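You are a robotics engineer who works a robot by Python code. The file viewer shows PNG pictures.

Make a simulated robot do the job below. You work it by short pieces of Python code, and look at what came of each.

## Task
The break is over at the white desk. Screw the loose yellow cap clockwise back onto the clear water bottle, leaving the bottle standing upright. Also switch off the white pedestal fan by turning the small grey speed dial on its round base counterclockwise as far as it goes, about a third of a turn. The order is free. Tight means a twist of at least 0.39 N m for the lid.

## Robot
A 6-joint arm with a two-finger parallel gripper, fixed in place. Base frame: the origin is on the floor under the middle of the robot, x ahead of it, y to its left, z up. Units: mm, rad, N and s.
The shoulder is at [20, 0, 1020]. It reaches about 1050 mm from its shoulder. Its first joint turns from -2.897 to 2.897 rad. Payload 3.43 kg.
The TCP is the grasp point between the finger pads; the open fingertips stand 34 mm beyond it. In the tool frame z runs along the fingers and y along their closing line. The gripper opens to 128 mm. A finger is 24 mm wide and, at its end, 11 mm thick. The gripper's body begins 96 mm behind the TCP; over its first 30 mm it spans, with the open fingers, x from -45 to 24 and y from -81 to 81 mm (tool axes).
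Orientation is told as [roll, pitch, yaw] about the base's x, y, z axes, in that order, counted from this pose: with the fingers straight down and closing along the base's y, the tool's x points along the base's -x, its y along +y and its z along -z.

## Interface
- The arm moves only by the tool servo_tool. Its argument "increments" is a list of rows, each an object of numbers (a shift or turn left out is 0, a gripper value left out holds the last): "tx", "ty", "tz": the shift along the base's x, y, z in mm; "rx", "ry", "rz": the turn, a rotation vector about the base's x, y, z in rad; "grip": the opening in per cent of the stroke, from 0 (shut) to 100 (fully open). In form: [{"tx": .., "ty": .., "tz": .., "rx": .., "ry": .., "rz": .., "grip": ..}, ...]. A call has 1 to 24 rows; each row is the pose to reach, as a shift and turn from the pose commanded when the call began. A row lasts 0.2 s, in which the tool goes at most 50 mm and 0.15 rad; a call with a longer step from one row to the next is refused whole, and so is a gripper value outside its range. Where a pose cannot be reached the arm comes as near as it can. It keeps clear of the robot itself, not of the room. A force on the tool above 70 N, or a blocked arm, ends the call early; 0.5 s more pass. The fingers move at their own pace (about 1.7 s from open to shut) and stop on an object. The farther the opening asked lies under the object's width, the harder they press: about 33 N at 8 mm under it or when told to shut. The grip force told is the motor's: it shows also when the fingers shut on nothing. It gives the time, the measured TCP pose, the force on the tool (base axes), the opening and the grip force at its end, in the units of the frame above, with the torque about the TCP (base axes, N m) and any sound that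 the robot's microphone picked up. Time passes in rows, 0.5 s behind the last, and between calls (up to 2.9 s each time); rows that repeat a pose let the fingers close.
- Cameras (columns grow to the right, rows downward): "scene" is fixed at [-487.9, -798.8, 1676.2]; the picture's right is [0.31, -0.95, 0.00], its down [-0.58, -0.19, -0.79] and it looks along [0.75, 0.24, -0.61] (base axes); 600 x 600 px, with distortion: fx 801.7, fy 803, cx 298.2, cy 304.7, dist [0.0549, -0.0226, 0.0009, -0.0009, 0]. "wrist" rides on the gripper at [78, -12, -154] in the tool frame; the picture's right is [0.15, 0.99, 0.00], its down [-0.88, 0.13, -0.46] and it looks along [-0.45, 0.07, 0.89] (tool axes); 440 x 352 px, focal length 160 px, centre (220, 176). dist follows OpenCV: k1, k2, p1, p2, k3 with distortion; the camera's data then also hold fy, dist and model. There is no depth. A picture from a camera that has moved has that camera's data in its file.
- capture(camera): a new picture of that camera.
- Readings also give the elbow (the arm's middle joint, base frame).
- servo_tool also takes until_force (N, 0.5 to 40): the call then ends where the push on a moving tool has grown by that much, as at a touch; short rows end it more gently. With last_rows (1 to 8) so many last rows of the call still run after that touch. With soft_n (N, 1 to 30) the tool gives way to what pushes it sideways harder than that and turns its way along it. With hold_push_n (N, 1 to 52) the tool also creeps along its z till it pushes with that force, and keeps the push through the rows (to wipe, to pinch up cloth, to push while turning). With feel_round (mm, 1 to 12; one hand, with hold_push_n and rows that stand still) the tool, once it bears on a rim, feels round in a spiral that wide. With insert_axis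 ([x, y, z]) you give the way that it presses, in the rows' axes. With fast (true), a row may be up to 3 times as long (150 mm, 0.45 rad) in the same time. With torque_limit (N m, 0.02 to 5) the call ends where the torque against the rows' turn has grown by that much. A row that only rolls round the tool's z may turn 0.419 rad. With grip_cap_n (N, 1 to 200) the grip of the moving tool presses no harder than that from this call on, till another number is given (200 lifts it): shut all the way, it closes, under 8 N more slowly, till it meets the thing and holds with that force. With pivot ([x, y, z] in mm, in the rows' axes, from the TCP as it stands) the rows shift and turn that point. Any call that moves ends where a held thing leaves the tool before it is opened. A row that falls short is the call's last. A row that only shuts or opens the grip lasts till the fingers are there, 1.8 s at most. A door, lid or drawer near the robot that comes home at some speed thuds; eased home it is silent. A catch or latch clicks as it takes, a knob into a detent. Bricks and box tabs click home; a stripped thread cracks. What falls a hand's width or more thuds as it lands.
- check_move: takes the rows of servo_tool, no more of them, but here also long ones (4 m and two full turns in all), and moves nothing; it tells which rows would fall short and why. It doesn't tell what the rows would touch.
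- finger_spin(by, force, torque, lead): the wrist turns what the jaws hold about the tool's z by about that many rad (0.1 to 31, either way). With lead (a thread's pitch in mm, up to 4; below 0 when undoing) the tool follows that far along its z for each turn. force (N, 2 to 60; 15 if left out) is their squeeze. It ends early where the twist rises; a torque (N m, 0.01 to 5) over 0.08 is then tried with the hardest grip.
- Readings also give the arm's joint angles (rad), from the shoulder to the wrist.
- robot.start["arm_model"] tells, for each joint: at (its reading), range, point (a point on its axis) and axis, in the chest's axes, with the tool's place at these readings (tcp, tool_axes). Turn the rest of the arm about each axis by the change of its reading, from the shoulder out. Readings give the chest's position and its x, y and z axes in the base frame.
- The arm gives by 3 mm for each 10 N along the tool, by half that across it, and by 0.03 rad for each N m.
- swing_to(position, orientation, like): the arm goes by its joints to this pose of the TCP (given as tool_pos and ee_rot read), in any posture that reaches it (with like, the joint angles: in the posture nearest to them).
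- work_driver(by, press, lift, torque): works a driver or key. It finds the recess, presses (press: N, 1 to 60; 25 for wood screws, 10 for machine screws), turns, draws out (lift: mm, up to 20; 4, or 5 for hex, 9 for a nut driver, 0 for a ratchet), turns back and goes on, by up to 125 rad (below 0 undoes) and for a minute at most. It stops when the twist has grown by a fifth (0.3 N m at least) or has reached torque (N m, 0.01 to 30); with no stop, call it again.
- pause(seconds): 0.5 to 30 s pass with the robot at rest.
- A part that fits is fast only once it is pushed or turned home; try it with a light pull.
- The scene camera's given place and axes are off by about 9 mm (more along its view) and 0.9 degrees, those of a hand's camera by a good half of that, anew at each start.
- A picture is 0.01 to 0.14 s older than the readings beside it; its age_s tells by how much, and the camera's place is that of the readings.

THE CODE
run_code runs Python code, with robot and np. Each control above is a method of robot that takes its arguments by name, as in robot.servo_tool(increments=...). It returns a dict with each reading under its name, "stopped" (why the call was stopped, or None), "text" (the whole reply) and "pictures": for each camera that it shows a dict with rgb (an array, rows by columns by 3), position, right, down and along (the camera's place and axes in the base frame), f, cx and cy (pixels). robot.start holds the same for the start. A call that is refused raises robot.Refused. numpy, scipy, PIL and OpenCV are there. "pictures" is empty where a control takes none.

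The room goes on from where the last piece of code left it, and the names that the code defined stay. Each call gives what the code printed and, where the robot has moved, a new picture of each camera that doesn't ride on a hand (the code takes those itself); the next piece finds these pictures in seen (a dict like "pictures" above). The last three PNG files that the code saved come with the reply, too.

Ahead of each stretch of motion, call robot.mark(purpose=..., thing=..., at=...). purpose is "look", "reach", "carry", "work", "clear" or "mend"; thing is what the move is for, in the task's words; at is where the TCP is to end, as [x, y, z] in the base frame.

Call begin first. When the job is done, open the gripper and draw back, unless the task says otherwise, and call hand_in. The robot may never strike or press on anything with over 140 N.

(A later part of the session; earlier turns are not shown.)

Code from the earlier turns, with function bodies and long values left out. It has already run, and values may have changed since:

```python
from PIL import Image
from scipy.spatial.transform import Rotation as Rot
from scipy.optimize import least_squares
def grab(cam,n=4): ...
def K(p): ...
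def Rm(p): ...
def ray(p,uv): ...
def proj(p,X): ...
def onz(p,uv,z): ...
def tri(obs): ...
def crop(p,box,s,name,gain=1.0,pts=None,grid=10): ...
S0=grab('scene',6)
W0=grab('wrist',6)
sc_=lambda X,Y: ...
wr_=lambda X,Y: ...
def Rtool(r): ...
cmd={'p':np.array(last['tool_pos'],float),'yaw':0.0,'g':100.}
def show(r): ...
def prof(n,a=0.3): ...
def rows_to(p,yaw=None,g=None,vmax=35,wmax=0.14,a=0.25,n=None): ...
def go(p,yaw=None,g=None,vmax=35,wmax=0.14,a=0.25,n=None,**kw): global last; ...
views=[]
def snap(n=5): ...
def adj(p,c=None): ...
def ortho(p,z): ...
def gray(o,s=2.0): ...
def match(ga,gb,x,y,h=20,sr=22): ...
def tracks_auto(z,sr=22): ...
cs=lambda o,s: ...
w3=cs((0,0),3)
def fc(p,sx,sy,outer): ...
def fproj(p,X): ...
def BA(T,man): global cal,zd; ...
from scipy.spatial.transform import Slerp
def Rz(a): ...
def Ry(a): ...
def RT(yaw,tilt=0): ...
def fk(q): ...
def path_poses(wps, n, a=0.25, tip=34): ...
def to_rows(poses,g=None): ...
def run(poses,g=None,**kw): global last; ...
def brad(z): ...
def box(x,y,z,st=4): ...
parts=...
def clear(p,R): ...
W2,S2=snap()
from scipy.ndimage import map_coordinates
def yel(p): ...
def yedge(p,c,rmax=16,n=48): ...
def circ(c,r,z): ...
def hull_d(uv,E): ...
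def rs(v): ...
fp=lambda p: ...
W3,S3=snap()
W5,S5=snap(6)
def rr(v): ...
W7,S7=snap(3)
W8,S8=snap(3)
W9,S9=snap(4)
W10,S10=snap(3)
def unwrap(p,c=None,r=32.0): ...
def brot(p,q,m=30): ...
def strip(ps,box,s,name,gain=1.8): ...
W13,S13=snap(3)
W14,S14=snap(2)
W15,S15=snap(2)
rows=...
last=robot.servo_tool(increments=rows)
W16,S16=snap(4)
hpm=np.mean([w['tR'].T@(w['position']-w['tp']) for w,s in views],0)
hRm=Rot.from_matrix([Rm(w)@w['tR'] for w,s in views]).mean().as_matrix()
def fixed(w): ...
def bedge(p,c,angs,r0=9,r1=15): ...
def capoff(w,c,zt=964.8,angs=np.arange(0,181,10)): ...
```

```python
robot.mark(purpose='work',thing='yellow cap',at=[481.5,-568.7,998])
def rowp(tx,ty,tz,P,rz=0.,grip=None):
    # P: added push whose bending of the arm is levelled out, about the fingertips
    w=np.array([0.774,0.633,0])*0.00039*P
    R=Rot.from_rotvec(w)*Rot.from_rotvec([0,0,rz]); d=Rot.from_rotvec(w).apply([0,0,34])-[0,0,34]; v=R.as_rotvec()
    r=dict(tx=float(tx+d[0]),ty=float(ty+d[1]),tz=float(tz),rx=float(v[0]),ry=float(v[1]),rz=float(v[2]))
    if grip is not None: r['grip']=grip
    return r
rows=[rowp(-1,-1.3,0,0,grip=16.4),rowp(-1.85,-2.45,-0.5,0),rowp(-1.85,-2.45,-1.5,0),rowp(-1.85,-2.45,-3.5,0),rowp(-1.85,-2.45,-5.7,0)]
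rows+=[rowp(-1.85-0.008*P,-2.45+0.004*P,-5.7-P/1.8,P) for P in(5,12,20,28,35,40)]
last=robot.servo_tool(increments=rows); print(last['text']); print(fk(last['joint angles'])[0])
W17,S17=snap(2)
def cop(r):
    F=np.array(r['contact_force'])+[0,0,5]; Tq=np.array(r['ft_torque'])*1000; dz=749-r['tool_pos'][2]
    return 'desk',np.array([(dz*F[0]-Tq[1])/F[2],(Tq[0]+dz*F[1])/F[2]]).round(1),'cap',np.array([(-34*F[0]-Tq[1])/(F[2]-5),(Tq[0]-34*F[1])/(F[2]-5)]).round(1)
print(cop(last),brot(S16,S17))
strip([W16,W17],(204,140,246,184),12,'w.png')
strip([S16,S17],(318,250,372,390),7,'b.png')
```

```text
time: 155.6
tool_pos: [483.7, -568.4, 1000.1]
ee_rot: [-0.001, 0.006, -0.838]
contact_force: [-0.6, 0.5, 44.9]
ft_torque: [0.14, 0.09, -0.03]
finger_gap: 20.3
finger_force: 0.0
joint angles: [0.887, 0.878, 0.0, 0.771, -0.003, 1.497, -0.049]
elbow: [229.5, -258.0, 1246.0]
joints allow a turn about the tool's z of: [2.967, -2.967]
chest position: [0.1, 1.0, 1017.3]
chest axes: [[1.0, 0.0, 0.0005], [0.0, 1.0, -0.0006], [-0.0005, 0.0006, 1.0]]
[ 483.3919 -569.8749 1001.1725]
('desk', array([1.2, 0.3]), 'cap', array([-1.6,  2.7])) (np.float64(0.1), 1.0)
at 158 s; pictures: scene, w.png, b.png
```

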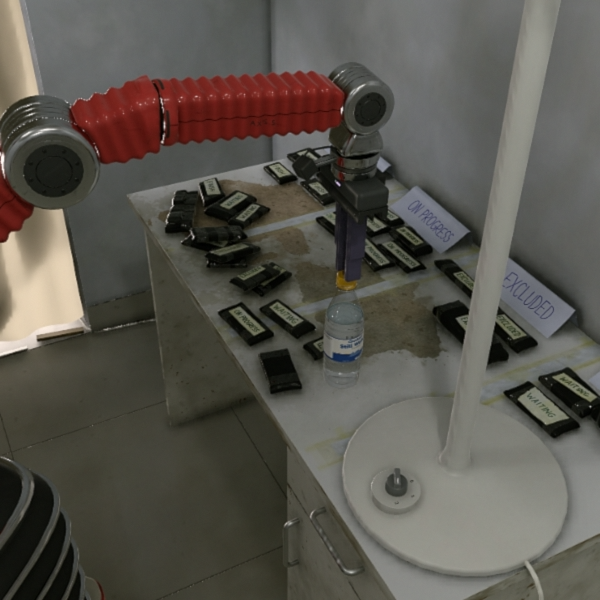

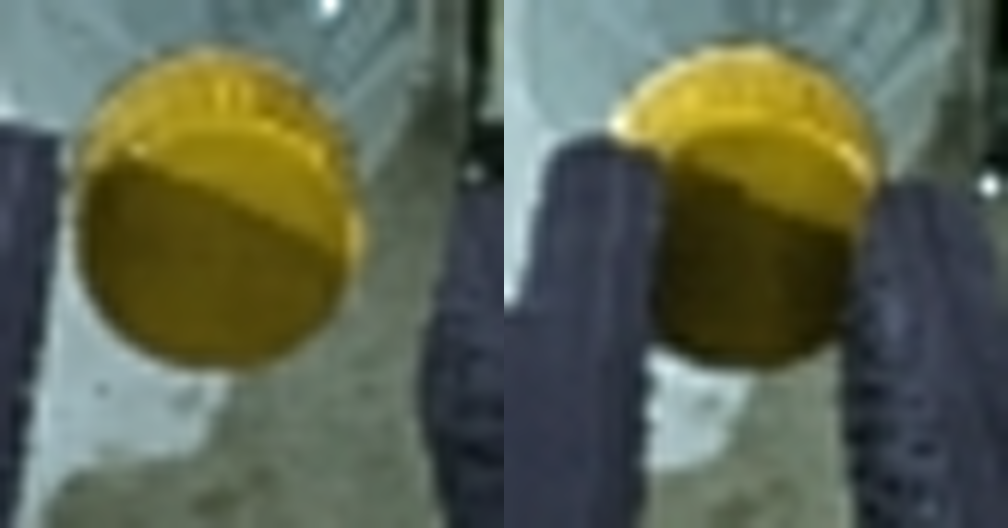

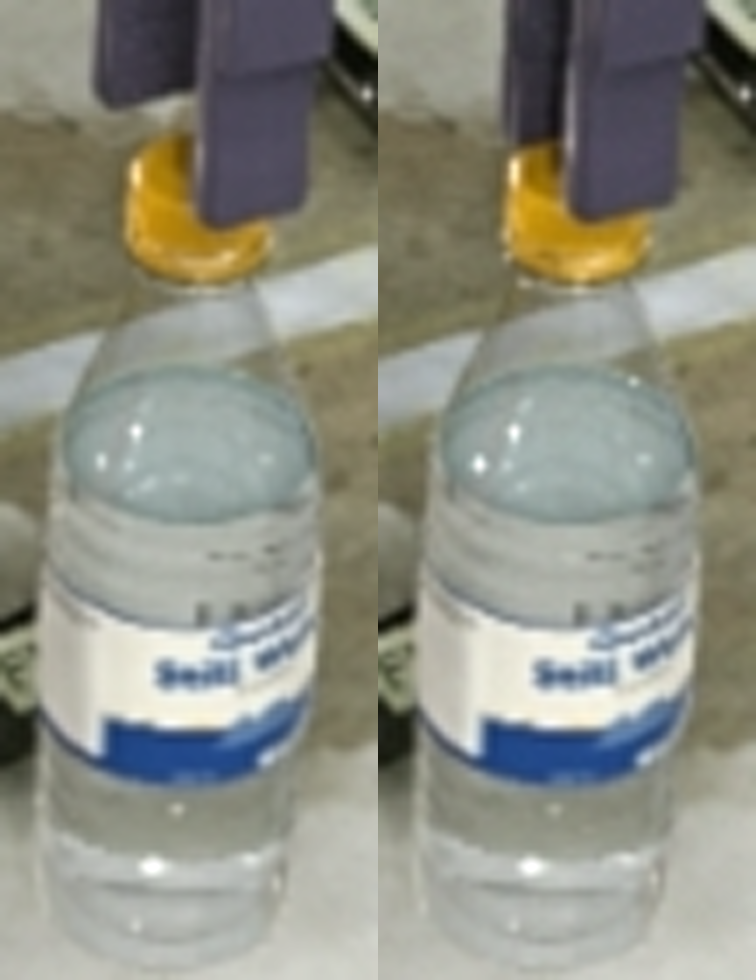

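```python
rows=[dict(tz=-2),dict(tz=-4.5),dict(tz=-6.4)]+[dict(tz=-6.4,rz=-0.035*(i+1)) for i in range(8)]
last=robot.servo_tool(increments=rows,torque_limit=0.52); print(last['text']); print(fk(last['joint angles'])[0])
W18,S18=snap(2)
print(cop(last),brot(S17,S18))
strip([W17,W18],(204,140,246,184),12,'w.png')
strip([S17,S18],(318,250,372,390),7,'b.png')
```

```text
time: 163.6
tool_pos: [483.8, -568.8, 1000.0]
ee_rot: [0.0, -0.002, -1.104]
contact_force: [-1.7, 0.7, 56.9]
ft_torque: [0.21, 0.16, 0.47]
finger_gap: 20.4
finger_force: 0.5
joint angles: [0.888, 0.873, 0.0, 0.782, 0.0, 1.485, 0.215]
elbow: [228.1, -257.6, 1244.3]
joints allow a turn about the tool's z of: [2.793, -3.142]
chest position: [-0.1, 1.1, 1017.3]
chest axes: [[1.0, 0.0, 0.0007], [0.0, 1.0, -0.0007], [-0.0007, 0.0007, 1.0]]
[ 483.685  -570.1947 1000.4062]
('desk', array([4.3, 0.6]), 'cap', array([-1.8,  3.3])) (np.float64(-8.8), 0.9)
at 166 s; pictures: scene, w.png, b.png
```

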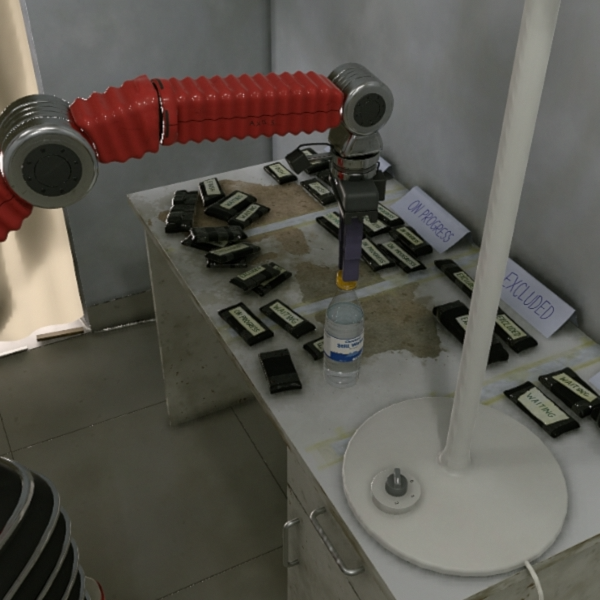

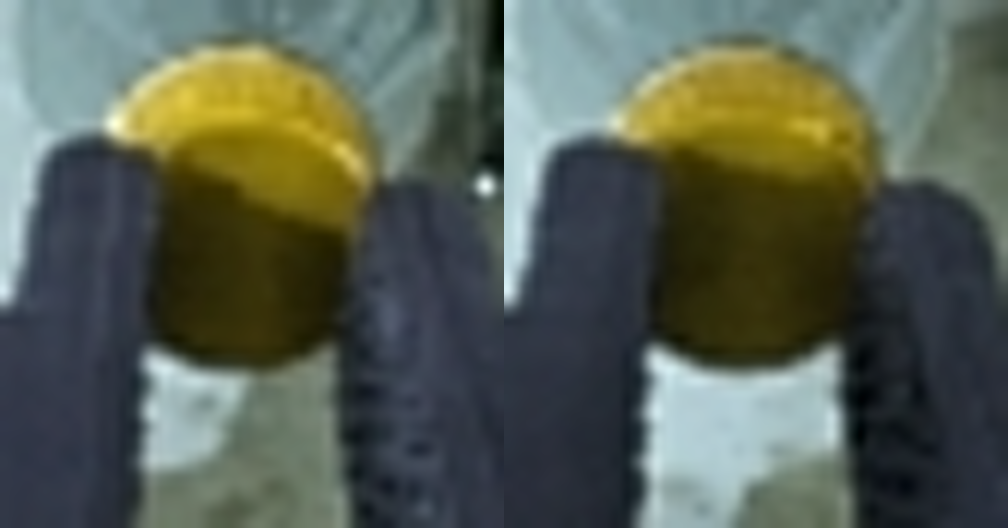

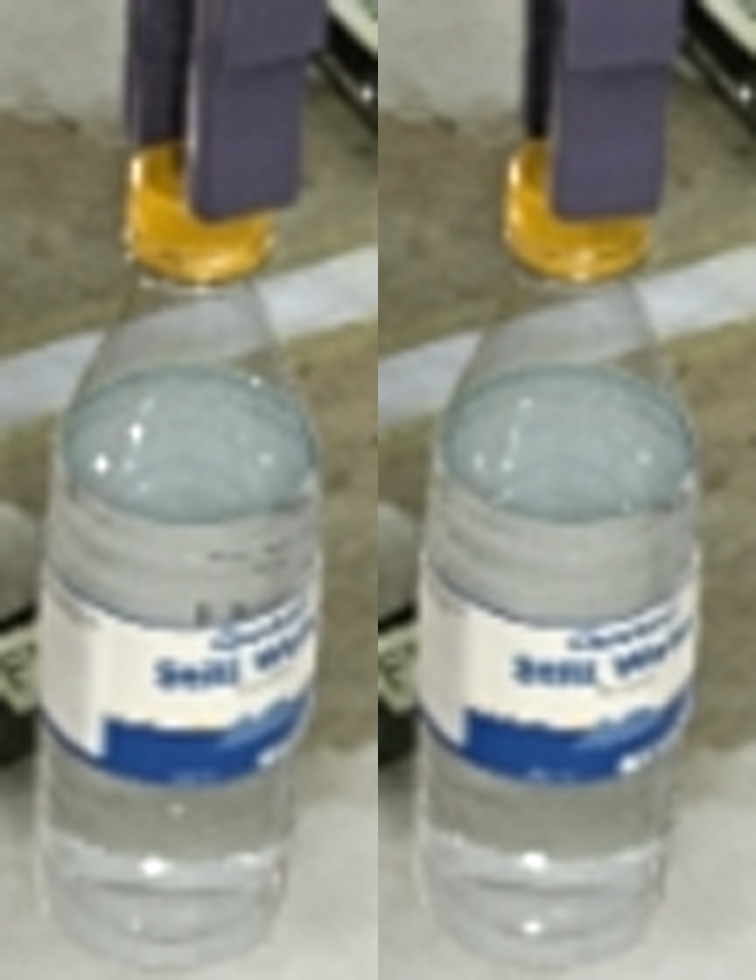

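```python
D=tri([(adj(S0),(397,476)),(adj(W0),(66,45))])[0]; print(D)
tiles=[];orig={}
for nm,p in dict(S0=S0,W0=W0,W2=W2,W3=W3,W5=W5,W9=W9,W7=W7,W8=W8).items():
    u=proj(adj(p),D-[0,0,8])[0]; print(nm,u)
for nm,p in dict(S0=S0,W0=W0,W2=W2,W3=W3,W5=W5,W9=W9).items():
    u=proj(adj(p),D-[0,0,8])[0]; x0,y0=int(min(u[0]-25,p['rgb'].shape[1]-50)),int(u[1]-25); orig[nm]=(x0,y0)
    crop(p,(x0,y0,x0+50,y0+50),10,'t.png',1.5); tiles.append(np.array(Image.open('t.png')))
print(orig)
import os; os.remove('t.png')
Image.fromarray(np.vstack([np.hstack(tiles[:3]),np.hstack(tiles[3:])])).save('a.png')
crop(W5,(220,0,440,240),5,'w.png',1.4,grid=20)
```

```text
[ 245.9 -710.1  810.9]
S0 [396.1469 480.0201]
W0 [68.8781 46.1499]
W2 [390.7626 220.9272]
W3 [453.476 262.864]
W5 [332.6261 171.8218]
W9 [350.7102 145.1188]
W7 [342.9624 156.5588]
W8 [178.0064 -26.9927]
{'S0': (371, 455), 'W0': (43, 21), 'W2': (365, 195), 'W3': (390, 237), 'W5': (307, 146), 'W9': (325, 120)}
at 166 s; pictures: a.png, w.png
```

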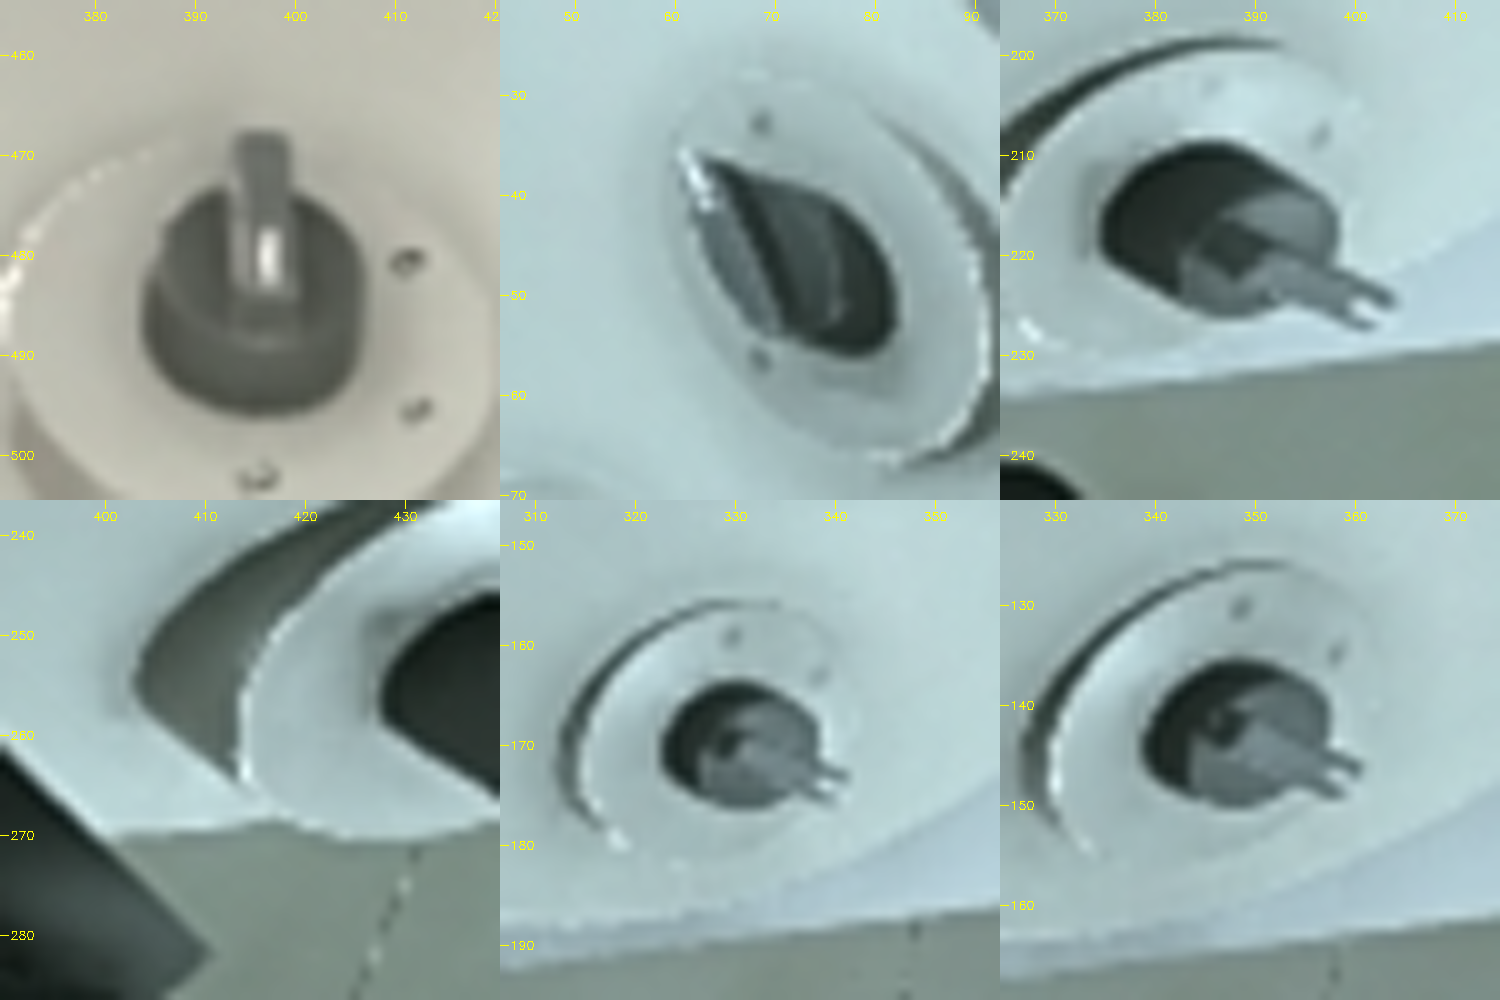

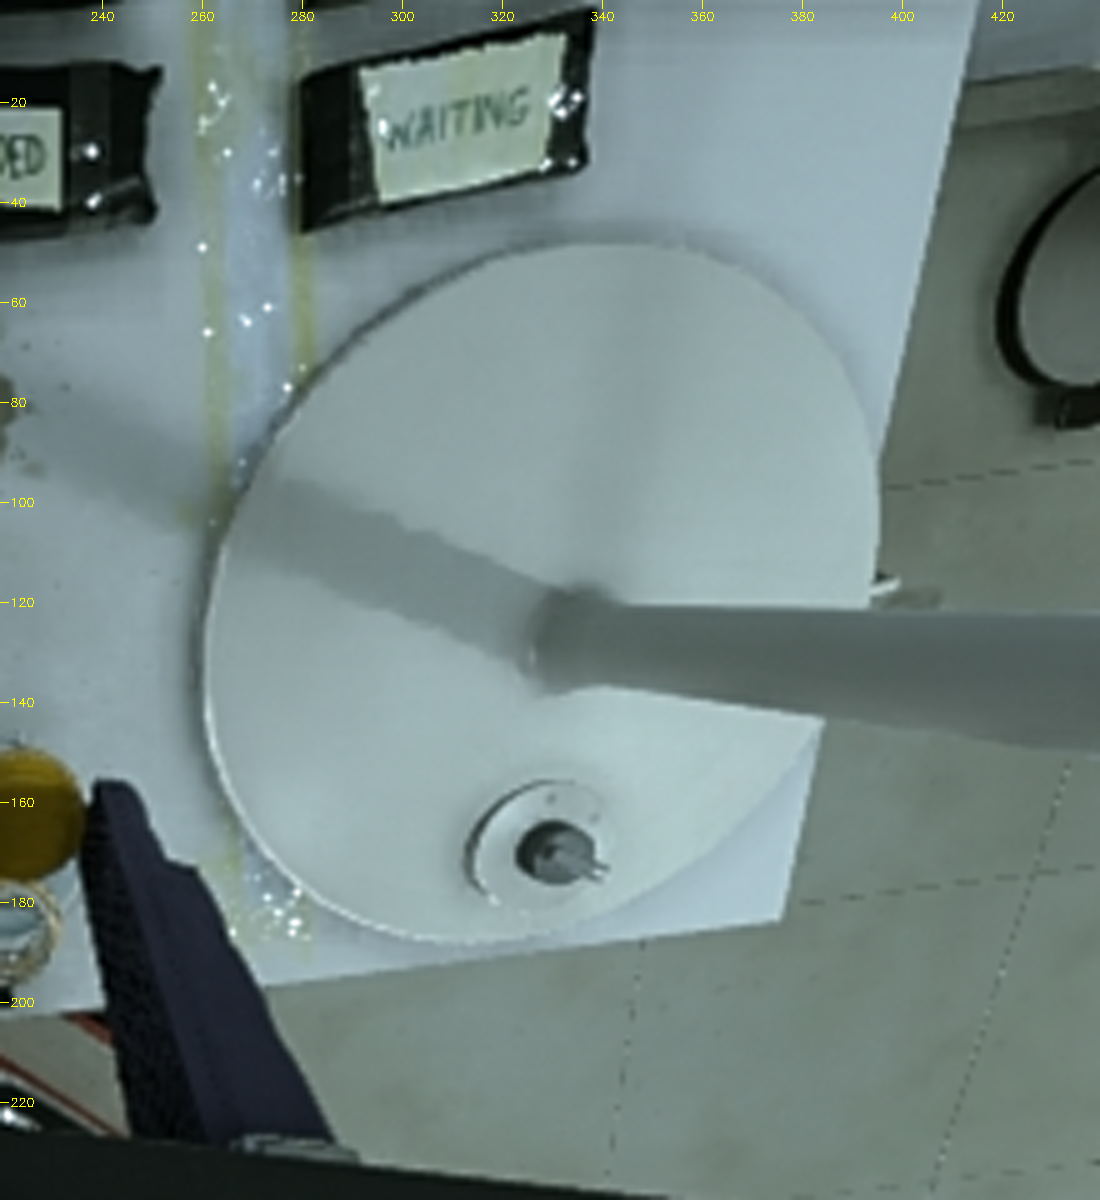

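```python
V=dict(S0=S0,W0=W0,W2=W2,W3=W3,W5=W5,W9=W9)
def tt(**k): return tri([(adj(V[n]),cs(orig[n],10)(*uv)) for n,uv in k.items()])
e1=tt(S0=(263,133),W0=(270,335),W2=(275,275),W5=(250,250),W9=(245,238)); e2=tt(S0=(266,292),W0=(190,152),W2=(385,315),W5=(342,288),W9=(355,285))
m1=tt(S0=(408,263),W0=(260,360),W2=(212,87),W5=(231,136),W9=(241,108)); m2=tt(S0=(415,410),W2=(321,135),W5=(320,175),W9=(337,153)); m3=tt(S0=(257,478),W0=(262,124))
print(e1,e2,m1,m2,m3,sep='\n')
Dc=(e1[0]+e2[0])/2; print(Dc,np.degrees(np.arctan2(*(e2[0]-e1[0])[1::-1])),[np.degrees(np.arctan2(*(m[0]-Dc)[1::-1])) for m in(m1,m2,m3)])
w5=cs((220,0),5)
pe=[(S0,(449.5,400)),(S0,(478,400)),(S0,(512,100)),(S0,(544.5,100))]+[(W5,w5(*q)) for q in[(800,608),(1090,615),(800,714),(1090,755)]]+[(W0,(2,65.5)),(W0,(2,84))]
def rp(v):
    o=[]
    for p,uv in pe:
        a,d=ray(adj(p),uv); n=np.cross(d,[v[3],v[4],1]); n/=np.linalg.norm(n); o.append(abs(n@(np.array([v[0],v[1],950])-a))-v[2])
    return o
fpole=least_squares(rp,[325,-778,18,0,0]); print('pole',fpole.x,np.round(fpole.fun,1), np.linalg.norm(fpole.x[:2]-Dc[:2]),np.degrees(np.arctan2(*(fpole.x[:2]-Dc[:2])[::-1])))
print('knob top',tt(S0=(261,268),W2=(260,253),W5=(260,255),W9=(260,243)))
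```

```text
(array([ 259.7, -707.4,  812.8]), [0.5, 2.2, 1.6, 1.2, 0.8])
(array([ 231.8, -715. ,  811.7]), [1.5, 1.5, 0.4, 1.2, 0.9])
(array([ 264.8, -730. ,  786.5]), [0.8, 1.0, 0.5, 0.5, 0.7])
(array([ 239.7, -736.7,  787.3]), [1.4, 0.2, 0.7, 0.8])
(array([ 220.5, -716.6,  787.1]), [0.5, 0.5])
[ 245.75 -711.2   812.25] -164.7622594521609 [np.float64(-44.621565744159824), np.float64(-103.34692445221599), np.float64(-167.92848978924536)]
pole [ 318.9491 -781.0945   16.4476    0.0155   -0.0149] [ 3.5  0.5 -0.5 -0.4  1.8 -0.5 -1.7 -0.3 -0.3 -2.1] 101.20945123803284 -43.67707221362852
knob top (array([ 246.1, -711.6,  800.7]), [0.7, 0.5, 0.1, 0.9])
at 166 s; pictures: none, as the robot has not moved
```

```python
cmd['p']=np.array([481.5,-569.0,969.9]); cmd['R']=Rz(-0.28)@Rot.from_rotvec(np.array([0.774,0.633,0])*0.00039*40).as_matrix()@RT(-0.838)
Pole=np.array([318.,-779.5])
for y in(60,63,66): print(y,proj(fixed(W5),W5['tp']+W5['tR']@[22,y,-103.6])*3,proj(fixed(W5),W5['tp']+W5['tR']@[22,-y,-103.6])*3)
def pclear(p,R): return {k:round(float(np.linalg.norm((p+v@R.T)[:,:2]-Pole,axis=1).min()-19)) for k,v in parts.items()}
robot.mark(purpose='clear',thing='yellow cap',at=[482,-569,1020])
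Ru=RT(-1.118); p0=cmd['p'].copy(); sl=Slerp([0,1],Rot.from_matrix([cmd['R'],Ru]))
run([(p0+[0,0,dz],sl(min(1,dz/32)).as_matrix()) for dz in(4,12,22,32,42,50)])
Rd=RT(np.radians(-166))
ps=path_poses([([400,-580,980],RT(np.radians(-95))),([270,-640,905],RT(np.radians(-146))),([245,-708,838],Rd)],20,a=.22)
for q in ps[::2]+ps[-1:]: print(q[0].round(),clear(*q)['f'],pclear(*q))
ck=robot.check_move(increments=to_rows(ps))['text']; print(ck)
if 'every' in ck and not last['stopped']:
    robot.mark(purpose='reach',thing='grey speed dial of the fan',at=[246,-711,837])
    run(ps)
W19,S19=snap(4)
crop(W19,(0,0,440,260),3,'w.png',1.4,grid=20)
crop(W19,(190,120,260,190),14,'a.png',1.6,pts=proj(fixed(W19),np.vstack([e1[0],e2[0],circ(Dc,14,800.7)])))
```

```text
60 [[1124.2191  759.3891]] [[259.8238 672.0359]]
63 [[1143.1651  761.3037]] [[235.1649 669.5439]]
66 [[1161.9974  763.2069]] [[210.3358 667.0348]]
{'time': 167.9, 'tool_pos': [483.6, -569.7, 1020.5], 'ee_rot': [0.002, 0.001, -1.119], 'contact_force': [0.6, 0.4, -0.4], 'ft_torque': [0.0, 0.0, -0.02], 'finger_gap': 20.3, 'finger_force': 0.1, 'joint angles': [0.888, 0.876, 0.0, 0.726, 0.002, 1.541, 0.232], 'stopped': None}
[ 479. -569. 1020.] 21 {'body': 175, 'bump': 210, 'cam': 238, 'cyl': 202, 'f': 201}
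[ 463. -570. 1020.] 20 {'body': 168, 'bump': 194, 'cam': 234, 'cyl': 190, 'f': 193}
[ 431. -574. 1017.] 17 {'body': 161, 'bump': 167, 'cam': 227, 'cyl': 169, 'f': 182}
[ 395. -581. 1013.] 33 {'body': 163, 'bump': 146, 'cam': 219, 'cyl': 155, 'f': 175}
[ 356. -592. 1002.] 73 {'body': 146, 'bump': 126, 'cam': 202, 'cyl': 137, 'f': 158}
[ 317. -607.  981.] 119 {'body': 103, 'bump': 106, 'cam': 177, 'cyl': 108, 'f': 122}
[ 284. -626.  955.] 160 {'body': 68, 'bump': 102, 'cam': 151, 'cyl': 93, 'f': 93}
[ 263. -651.  927.] 192 {'body': 52, 'bump': 100, 'cam': 122, 'cyl': 87, 'f': 75}
[ 250. -685.  893.] 217 {'body': 25, 'bump': 89, 'cam': 88, 'cyl': 60, 'f': 51}
[ 245. -705.  874.] 224 {'body': 16, 'bump': 84, 'cam': 66, 'cyl': 41, 'f': 41}
[ 245. -708.  872.] 225 {'body': 16, 'bump': 83, 'cam': 63, 'cyl': 39, 'f': 40}
every row is in reach
{'time': 172.9, 'tool_pos': [244.6, -708.6, 870.4], 'ee_rot': [-0.002, 0.0, -2.899], 'contact_force': [-0.9, -0.2, -1.0], 'ft_torque': [0.01, -0.03, 0.0], 'finger_gap': 20.3, 'finger_force': 0.0, 'joint angles': [1.264, 0.967, 0.0, 0.925, 0.0, 1.251, 1.635], 'stopped': None}
at 177 s; pictures: scene, w.png, a.png
```

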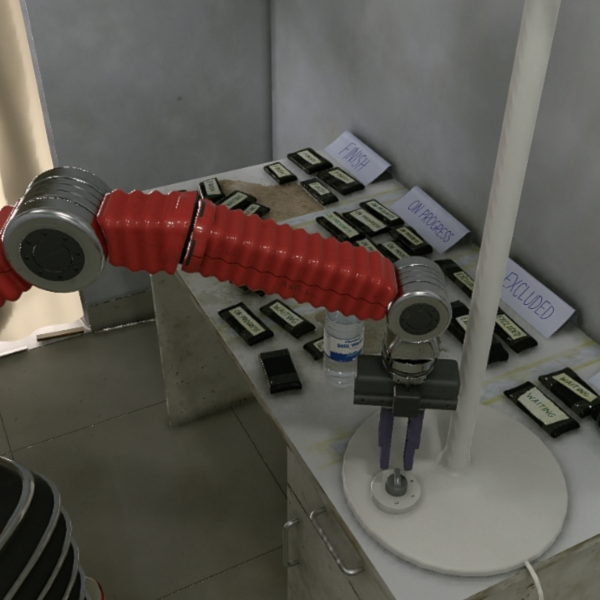

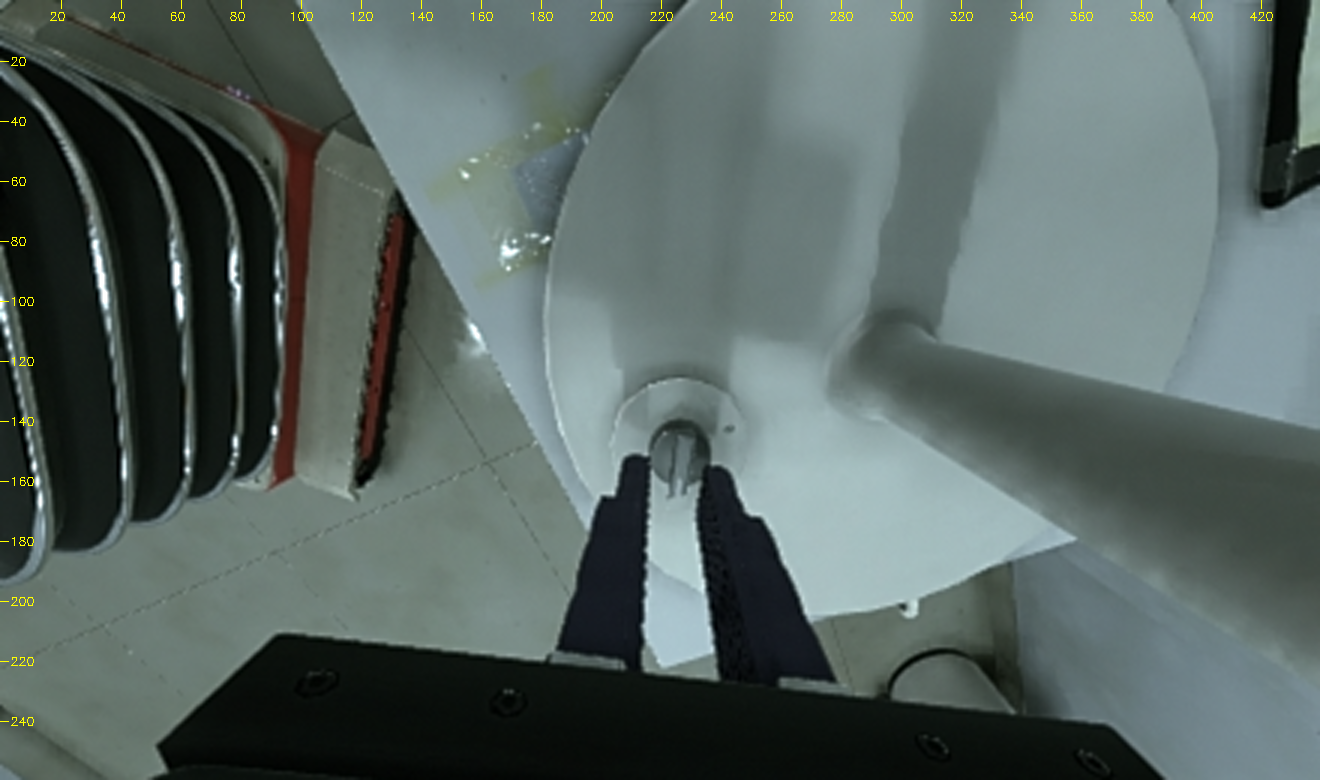

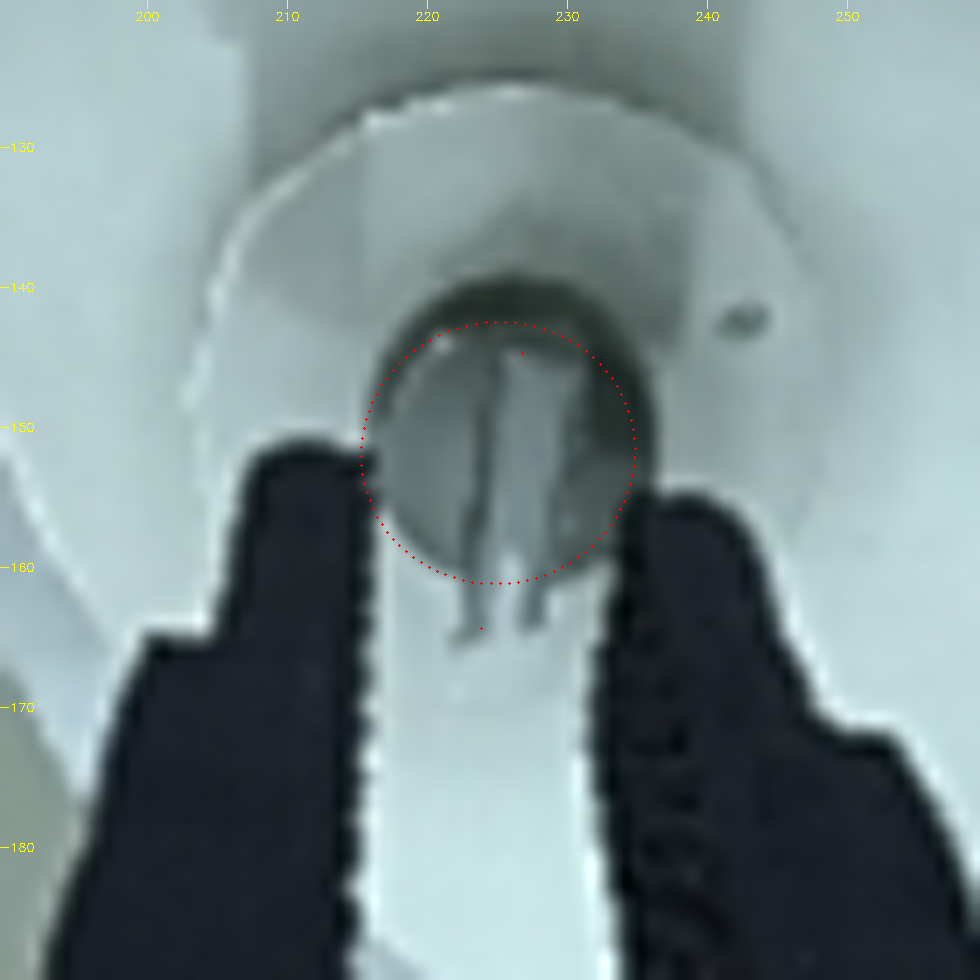

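```python
pe+=[(W19,w3(*q)) for q in[(1000,356),(1310,428),(950,452),(1290,663)]]
fpole=least_squares(rp,[325,-778,18,0,0],loss='soft_l1'); print('pole',fpole.x,np.round(fpole.fun,1),'gap',np.linalg.norm(fpole.x[:2]-Dc[:2])-fpole.x[2]-np.hypot(65,24))
ps=path_poses([([246,-711.6,820],Rd),([246,-711.8,804],Rd)],8,a=.2)
run(ps,until_force=5)
if not last['stopped']: run([(cmd['p'],cmd['R'])],0)
W20,S20=snap(3)
crop(W20,(190,120,260,190),12,'w.png',1.8)
crop(S20,(340,340,490,530),5,'a.png',1.6)
```

```text
pole [ 317.4983 -782.2942   15.8843   -0.0068   -0.0121] [ 5.4 -0.2 -0.1 -0.1  1.5  0.2 -0.3  0.2  0.2 -1.1 -0.3 -0.1 -0.8 -0.1] gap 15.832445325674328
{'time': 181.0, 'tool_pos': [247.3, -711.8, 838.1], 'ee_rot': [-0.002, 0.0, -2.899], 'contact_force': [0.2, 0.0, 0.4], 'ft_torque': [-0.02, 0.05, 0.01], 'finger_gap': 20.3, 'finger_force': 0.0, 'joint angles': [1.262, 1.009, 0.0, 0.932, 0.0, 1.204, 1.635], 'stopped': None}
{'time': 182.2, 'tool_pos': [247.3, -712.5, 838.8], 'ee_rot': [0.0, 0.0, -2.883], 'contact_force': [0.5, -3.8, -0.2], 'ft_torque': [-0.04, 0.05, 0.45], 'finger_gap': 8.5, 'finger_force': 33.0, 'joint angles': [1.262, 1.011, 0.0, 0.929, -0.002, 1.203, 1.621], 'stopped': None}
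at 185 s; pictures: scene, w.png, a.png
```

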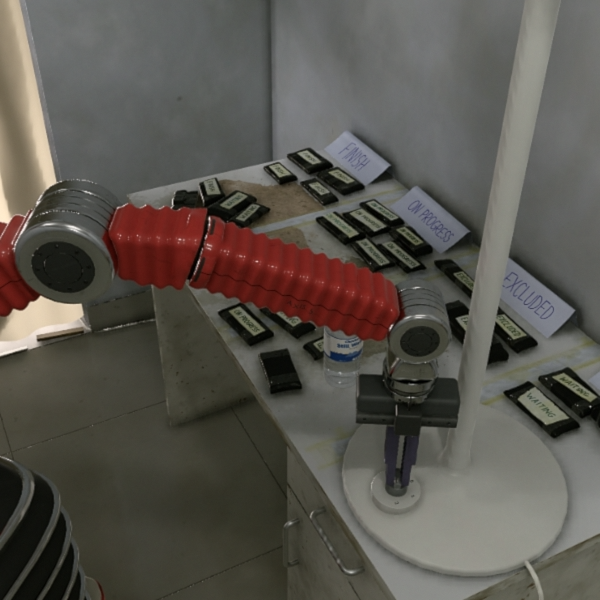

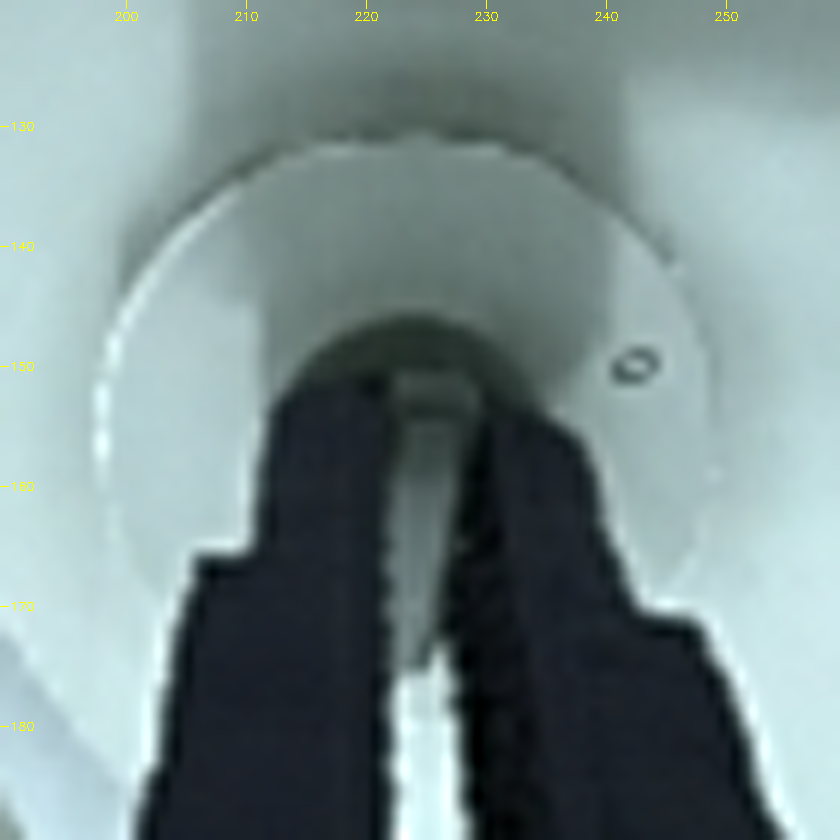

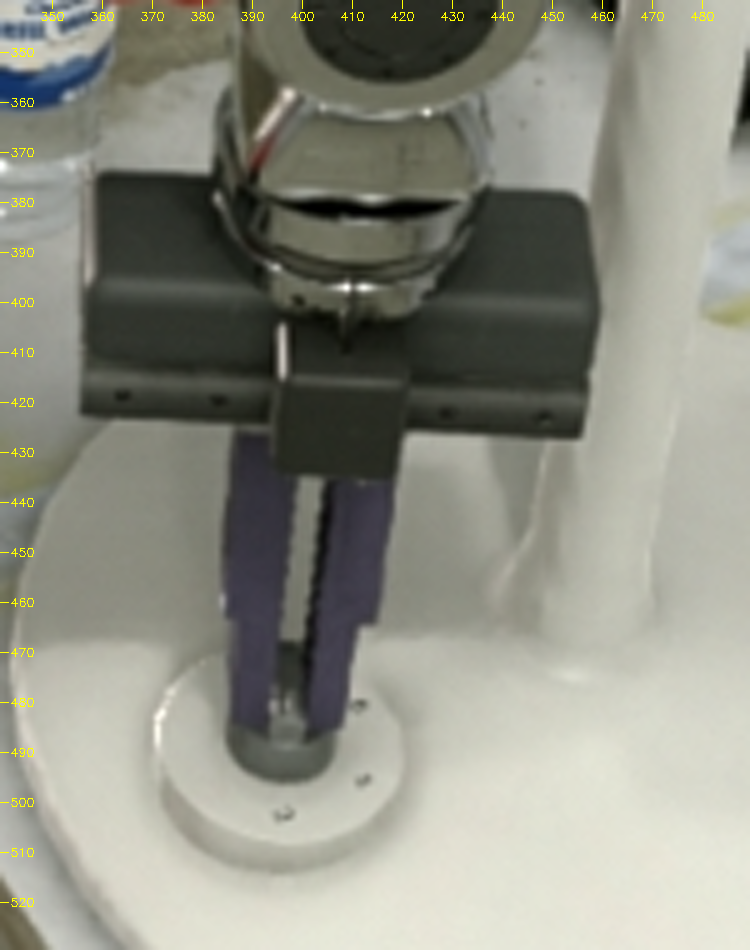

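```python
wq=cs((190,120),12); E=np.array([wq(*q) for q in[(97,440),(108,350),(150,262),(220,190),(320,145),(420,138),(520,155),(600,195),(680,268),(712,380),(715,470),(110,510)]])
fq=least_squares(lambda v:hull_d(proj(fixed(W20),circ(v,v[2],787)),E),[246,-712,35],loss='soft_l1',f_scale=.3)
off=W20['tR'].T@(np.array([*fq.x[:2],787])-W20['tp']); print(fq.x,off)
ecc=Rd@np.array([np.clip(off[0]+0.2,-1.2,1.2),0,0])
robot.mark(purpose='work',thing='grey speed dial of the fan',at=[246,-712,838])
p0=cmd['p']+[0.1,-0.9,0]
pose=lambda a:(p0+ecc-Rz(a)@ecc,Rz(a)@Rd)
A1=np.cumsum([.04,.09]+[.135]*12+[.1,.06])
run([pose(a) for a in A1],torque_limit=0.9); print(last['text'])
if not last['stopped']:
    run([pose(A1[-1]+0.03*(i+1)) for i in range(16)],torque_limit=0.3); print(last['text'])
W21,S21=snap(2)
crop(W21,(190,120,260,190),12,'w.png',1.8)
crop(S21,(340,340,490,530),5,'a.png',1.6)
```

```text
[ 246.927  -712.9005   34.4841] [-0.463   0.2918 51.8   ]
{'time': 189.3, 'tool_pos': [245.0, -711.6, 837.4], 'ee_rot': [-0.002, 0.001, -0.99], 'contact_force': [-2.3, -1.3, 0.3], 'ft_torque': [0.13, 0.09, 0.01], 'finger_gap': 8.6, 'finger_force': 32.9, 'joint angles': [1.264, 1.007, 0.0, 0.934, -0.002, 1.201, -0.272], 'stopped': None}
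time: 189.3
tool_pos: [245.0, -711.6, 837.4]
ee_rot: [-0.002, 0.001, -0.99]
contact_force: [-2.3, -1.3, 0.3]
ft_torque: [0.13, 0.09, 0.01]
finger_gap: 8.6
finger_force: 32.9
joint angles: [1.264, 1.007, 0.0, 0.934, -0.002, 1.201, -0.272]
elbow: [128.7, -343.1, 1200.7]
joints allow a turn about the tool's z of: [3.142, -2.618]
chest position: [1.0, 0.0, 1018.1]
chest axes: [[1.0, 0.0, -0.0001], [0.0, 1.0, 0.0001], [0.0001, -0.0001, 1.0]]
heard: click
time: 191.8
tool_pos: [245.0, -711.8, 837.4]
ee_rot: [-0.001, 0.002, -0.783]
contact_force: [-1.1, 0.2, 0.4]
ft_torque: [-0.01, 0.08, -0.08]
finger_gap: 8.6
finger_force: 32.8
joint angles: [1.264, 1.011, 0.0, 0.929, 0.0, 1.204, -0.48]
elbow: [128.8, -341.5, 1198.1]
joints allow a turn about the tool's z of: [3.491, -2.443]
chest position: [1.1, 0.0, 1018.1]
chest axes: [[1.0, 0.0, -0.0002], [0.0, 1.0, 0.0001], [0.0002, -0.0001, 1.0]]
heard: click
stopped in row 9: the torque grew by the amount asked; the commanded pose is now the measured one
time: 191.8
tool_pos: [245.0, -711.8, 837.4]
ee_rot: [-0.001, 0.002, -0.783]
contact_force: [-1.1, 0.2, 0.4]
ft_torque: [-0.01, 0.08, -0.08]
finger_gap: 8.6
finger_force: 32.8
joint angles: [1.264, 1.011, 0.0, 0.929, 0.0, 1.204, -0.48]
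elbow: [128.8, -341.5, 1198.1]
joints allow a turn about the tool's z of: [3.491, -2.443]
chest position: [1.1, 0.0, 1018.1]
chest axes: [[1.0, 0.0, -0.0002], [0.0, 1.0, 0.0001], [0.0002, -0.0001, 1.0]]
heard: click
stopped in row 9: the torque grew by the amount asked; the commanded pose is now the measured one
at 194 s; pictures: scene, w.png, a.png
```

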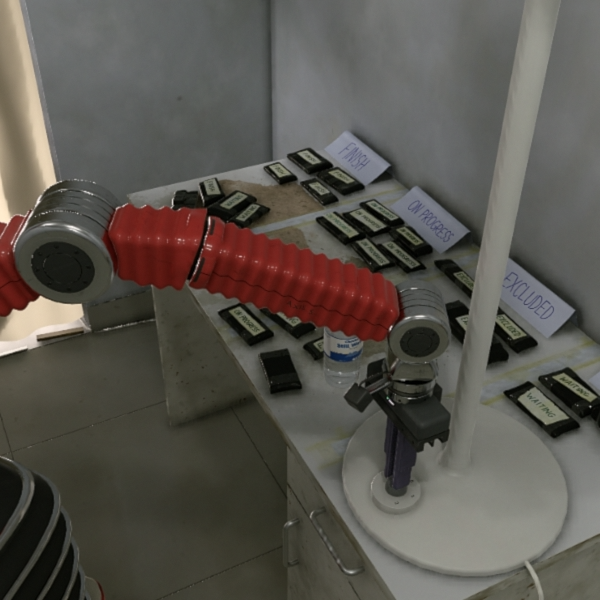

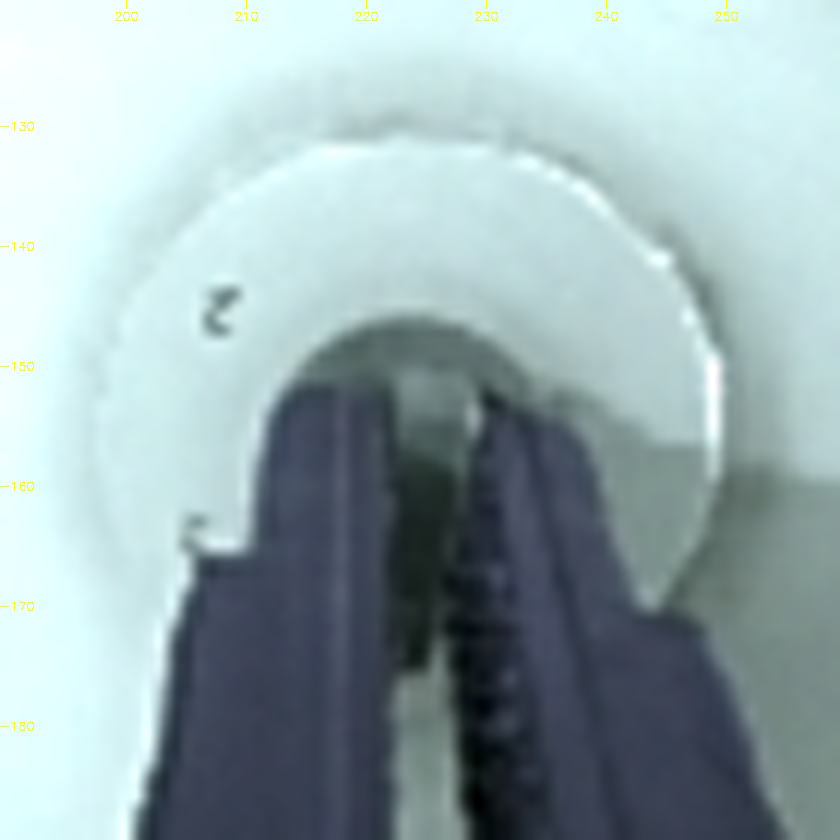

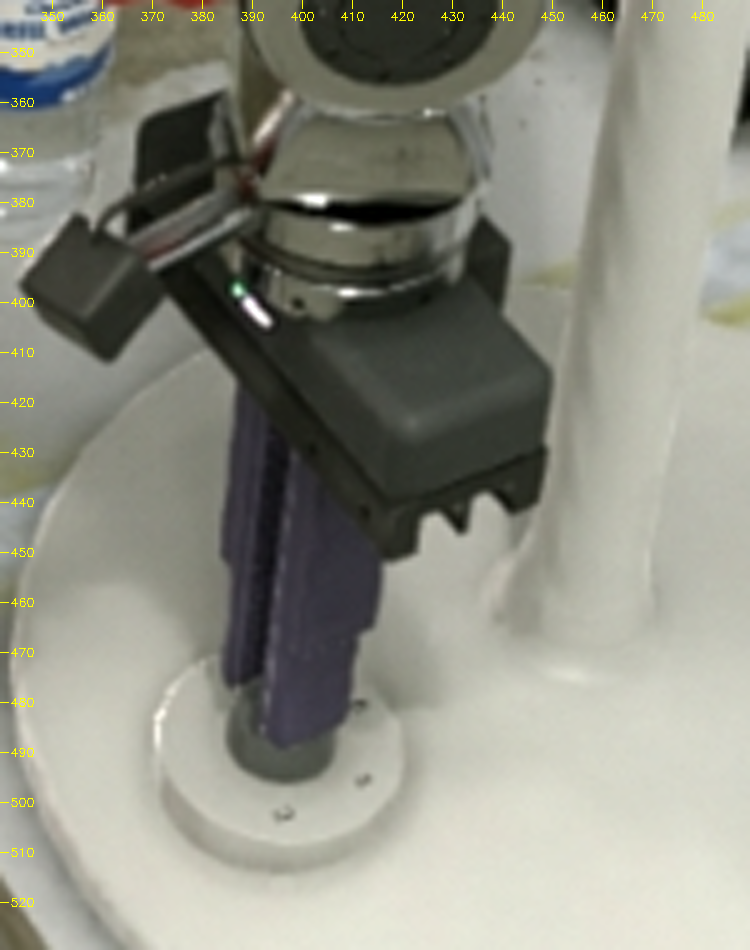

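```python
robot.mark(purpose='clear',thing='grey speed dial of the fan',at=[260,-470,1030])
Rc=cmd['R'].copy(); t0=cmd['p']+Rc[:,2]*34
ps=[(cmd['p'].copy(),Rc)]+path_poses([(t0+[-1,2,35],Rc),([238,-640,910],Rc),([260,-470,996],Rc)],15,a=.3)
run(ps,[24]*6+[100]*10); print(last['text'])
W22,S22=snap(5)
print(brot(S5,S22))
strip([S0,S22],(366,455,426,520),9,'a.png',1.6)
strip([S0,S22],(315,255,375,392),7,'b.png',1.7)
d=np.abs(S22['rgb']/S22['rgb'][300:,300:].mean()-S0['rgb']/S0['rgb'][300:,300:].mean()).mean(2)
Image.fromarray(np.clip(d*500,0,255).astype(np.uint8)).save('w.png')
```

```text
{'time': 198.6, 'tool_pos': [261.5, -471.4, 1030.6], 'ee_rot': [-0.002, 0.004, -0.785], 'contact_force': [0.3, -0.4, -0.1], 'ft_torque': [-0.01, -0.04, 0.01], 'finger_gap': 128.1, 'finger_force': 0.0, 'joint angles': [1.094, 0.26, 0.0, 1.689, -0.005, 1.194, -0.307], 'stopped': None}
time: 198.6
tool_pos: [261.5, -471.4, 1030.6]
ee_rot: [-0.002, 0.004, -0.785]
contact_force: [0.3, -0.4, -0.1]
ft_torque: [-0.01, -0.04, 0.01]
finger_gap: 128.1
finger_force: 0.0
joint angles: [1.094, 0.26, 0.0, 1.689, -0.005, 1.194, -0.307]
elbow: [84.1, -125.1, 1394.9]
joints allow a turn about the tool's z of: [3.316, -2.618]
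chest position: [1.1, 0.1, 1018.1]
chest axes: [[1.0, 0.0, -0.0002], [0.0, 1.0, 0.0], [0.0002, 0.0, 1.0]]
(np.float64(-3.2), 0.89)
at 204 s; pictures: scene, a.png, b.png, w.png
```

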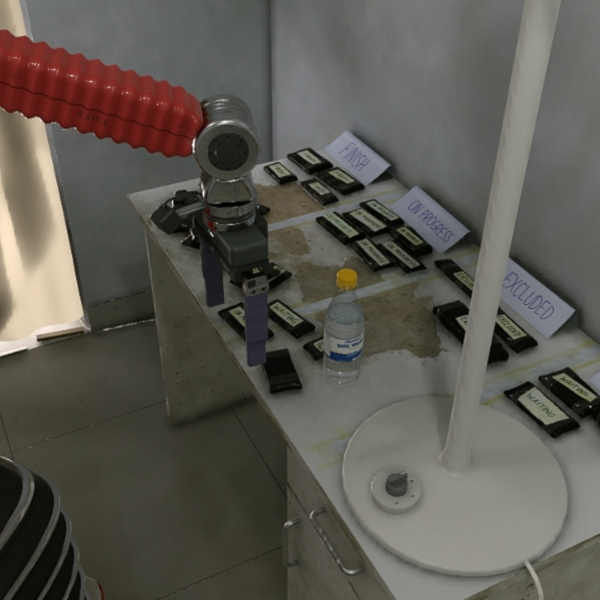

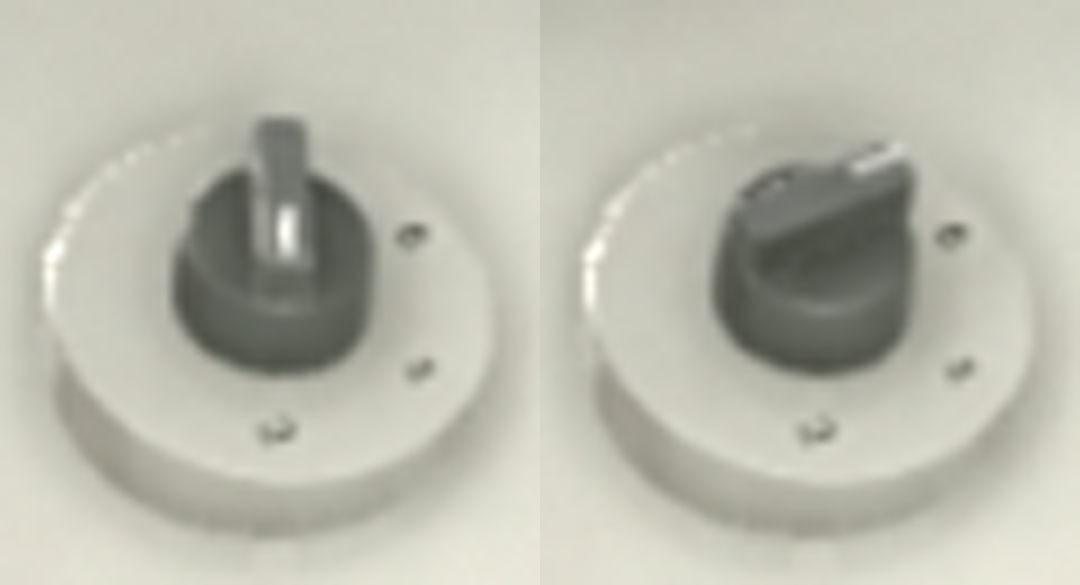

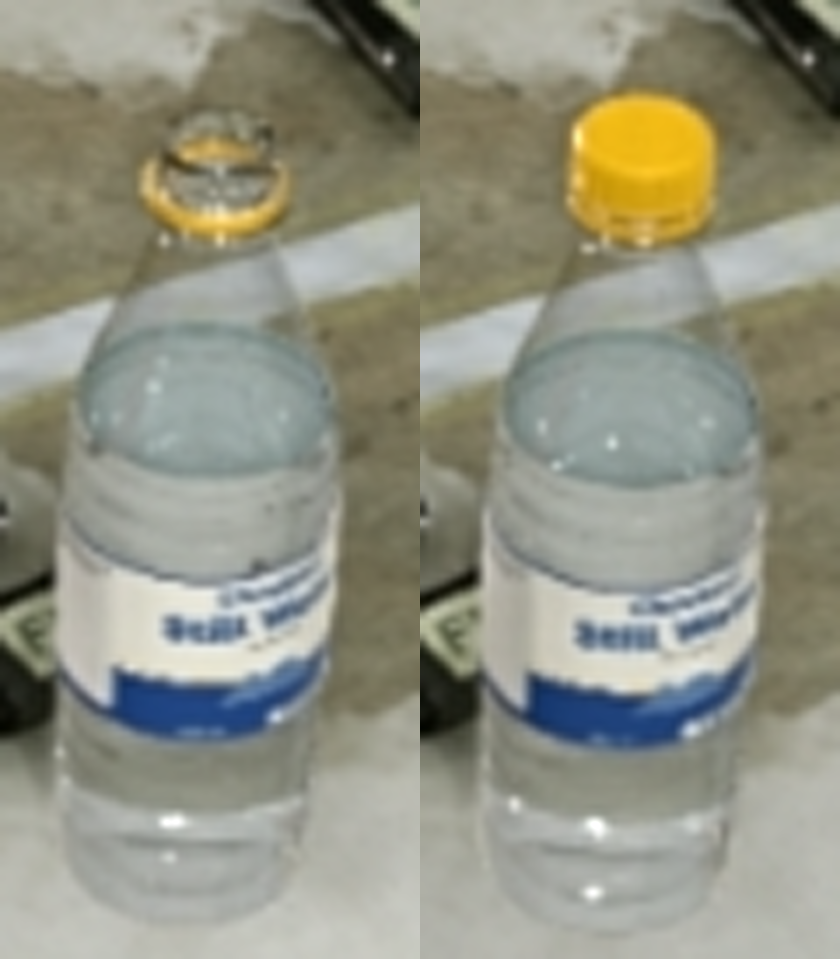

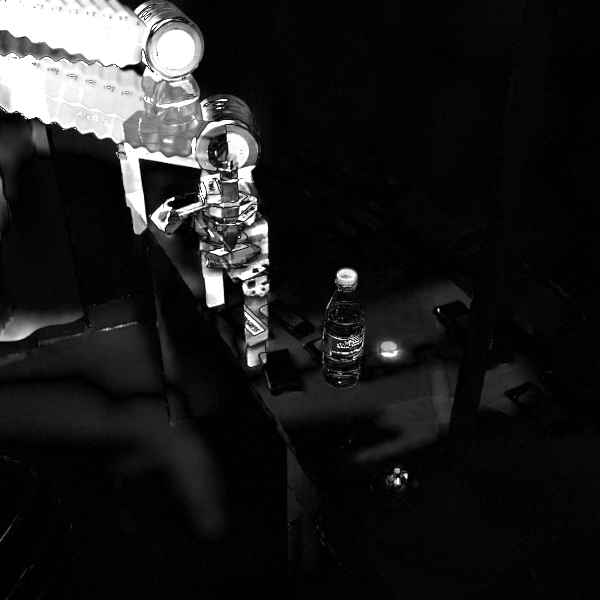

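Request:
hand_in()

```text
Handed in.
```

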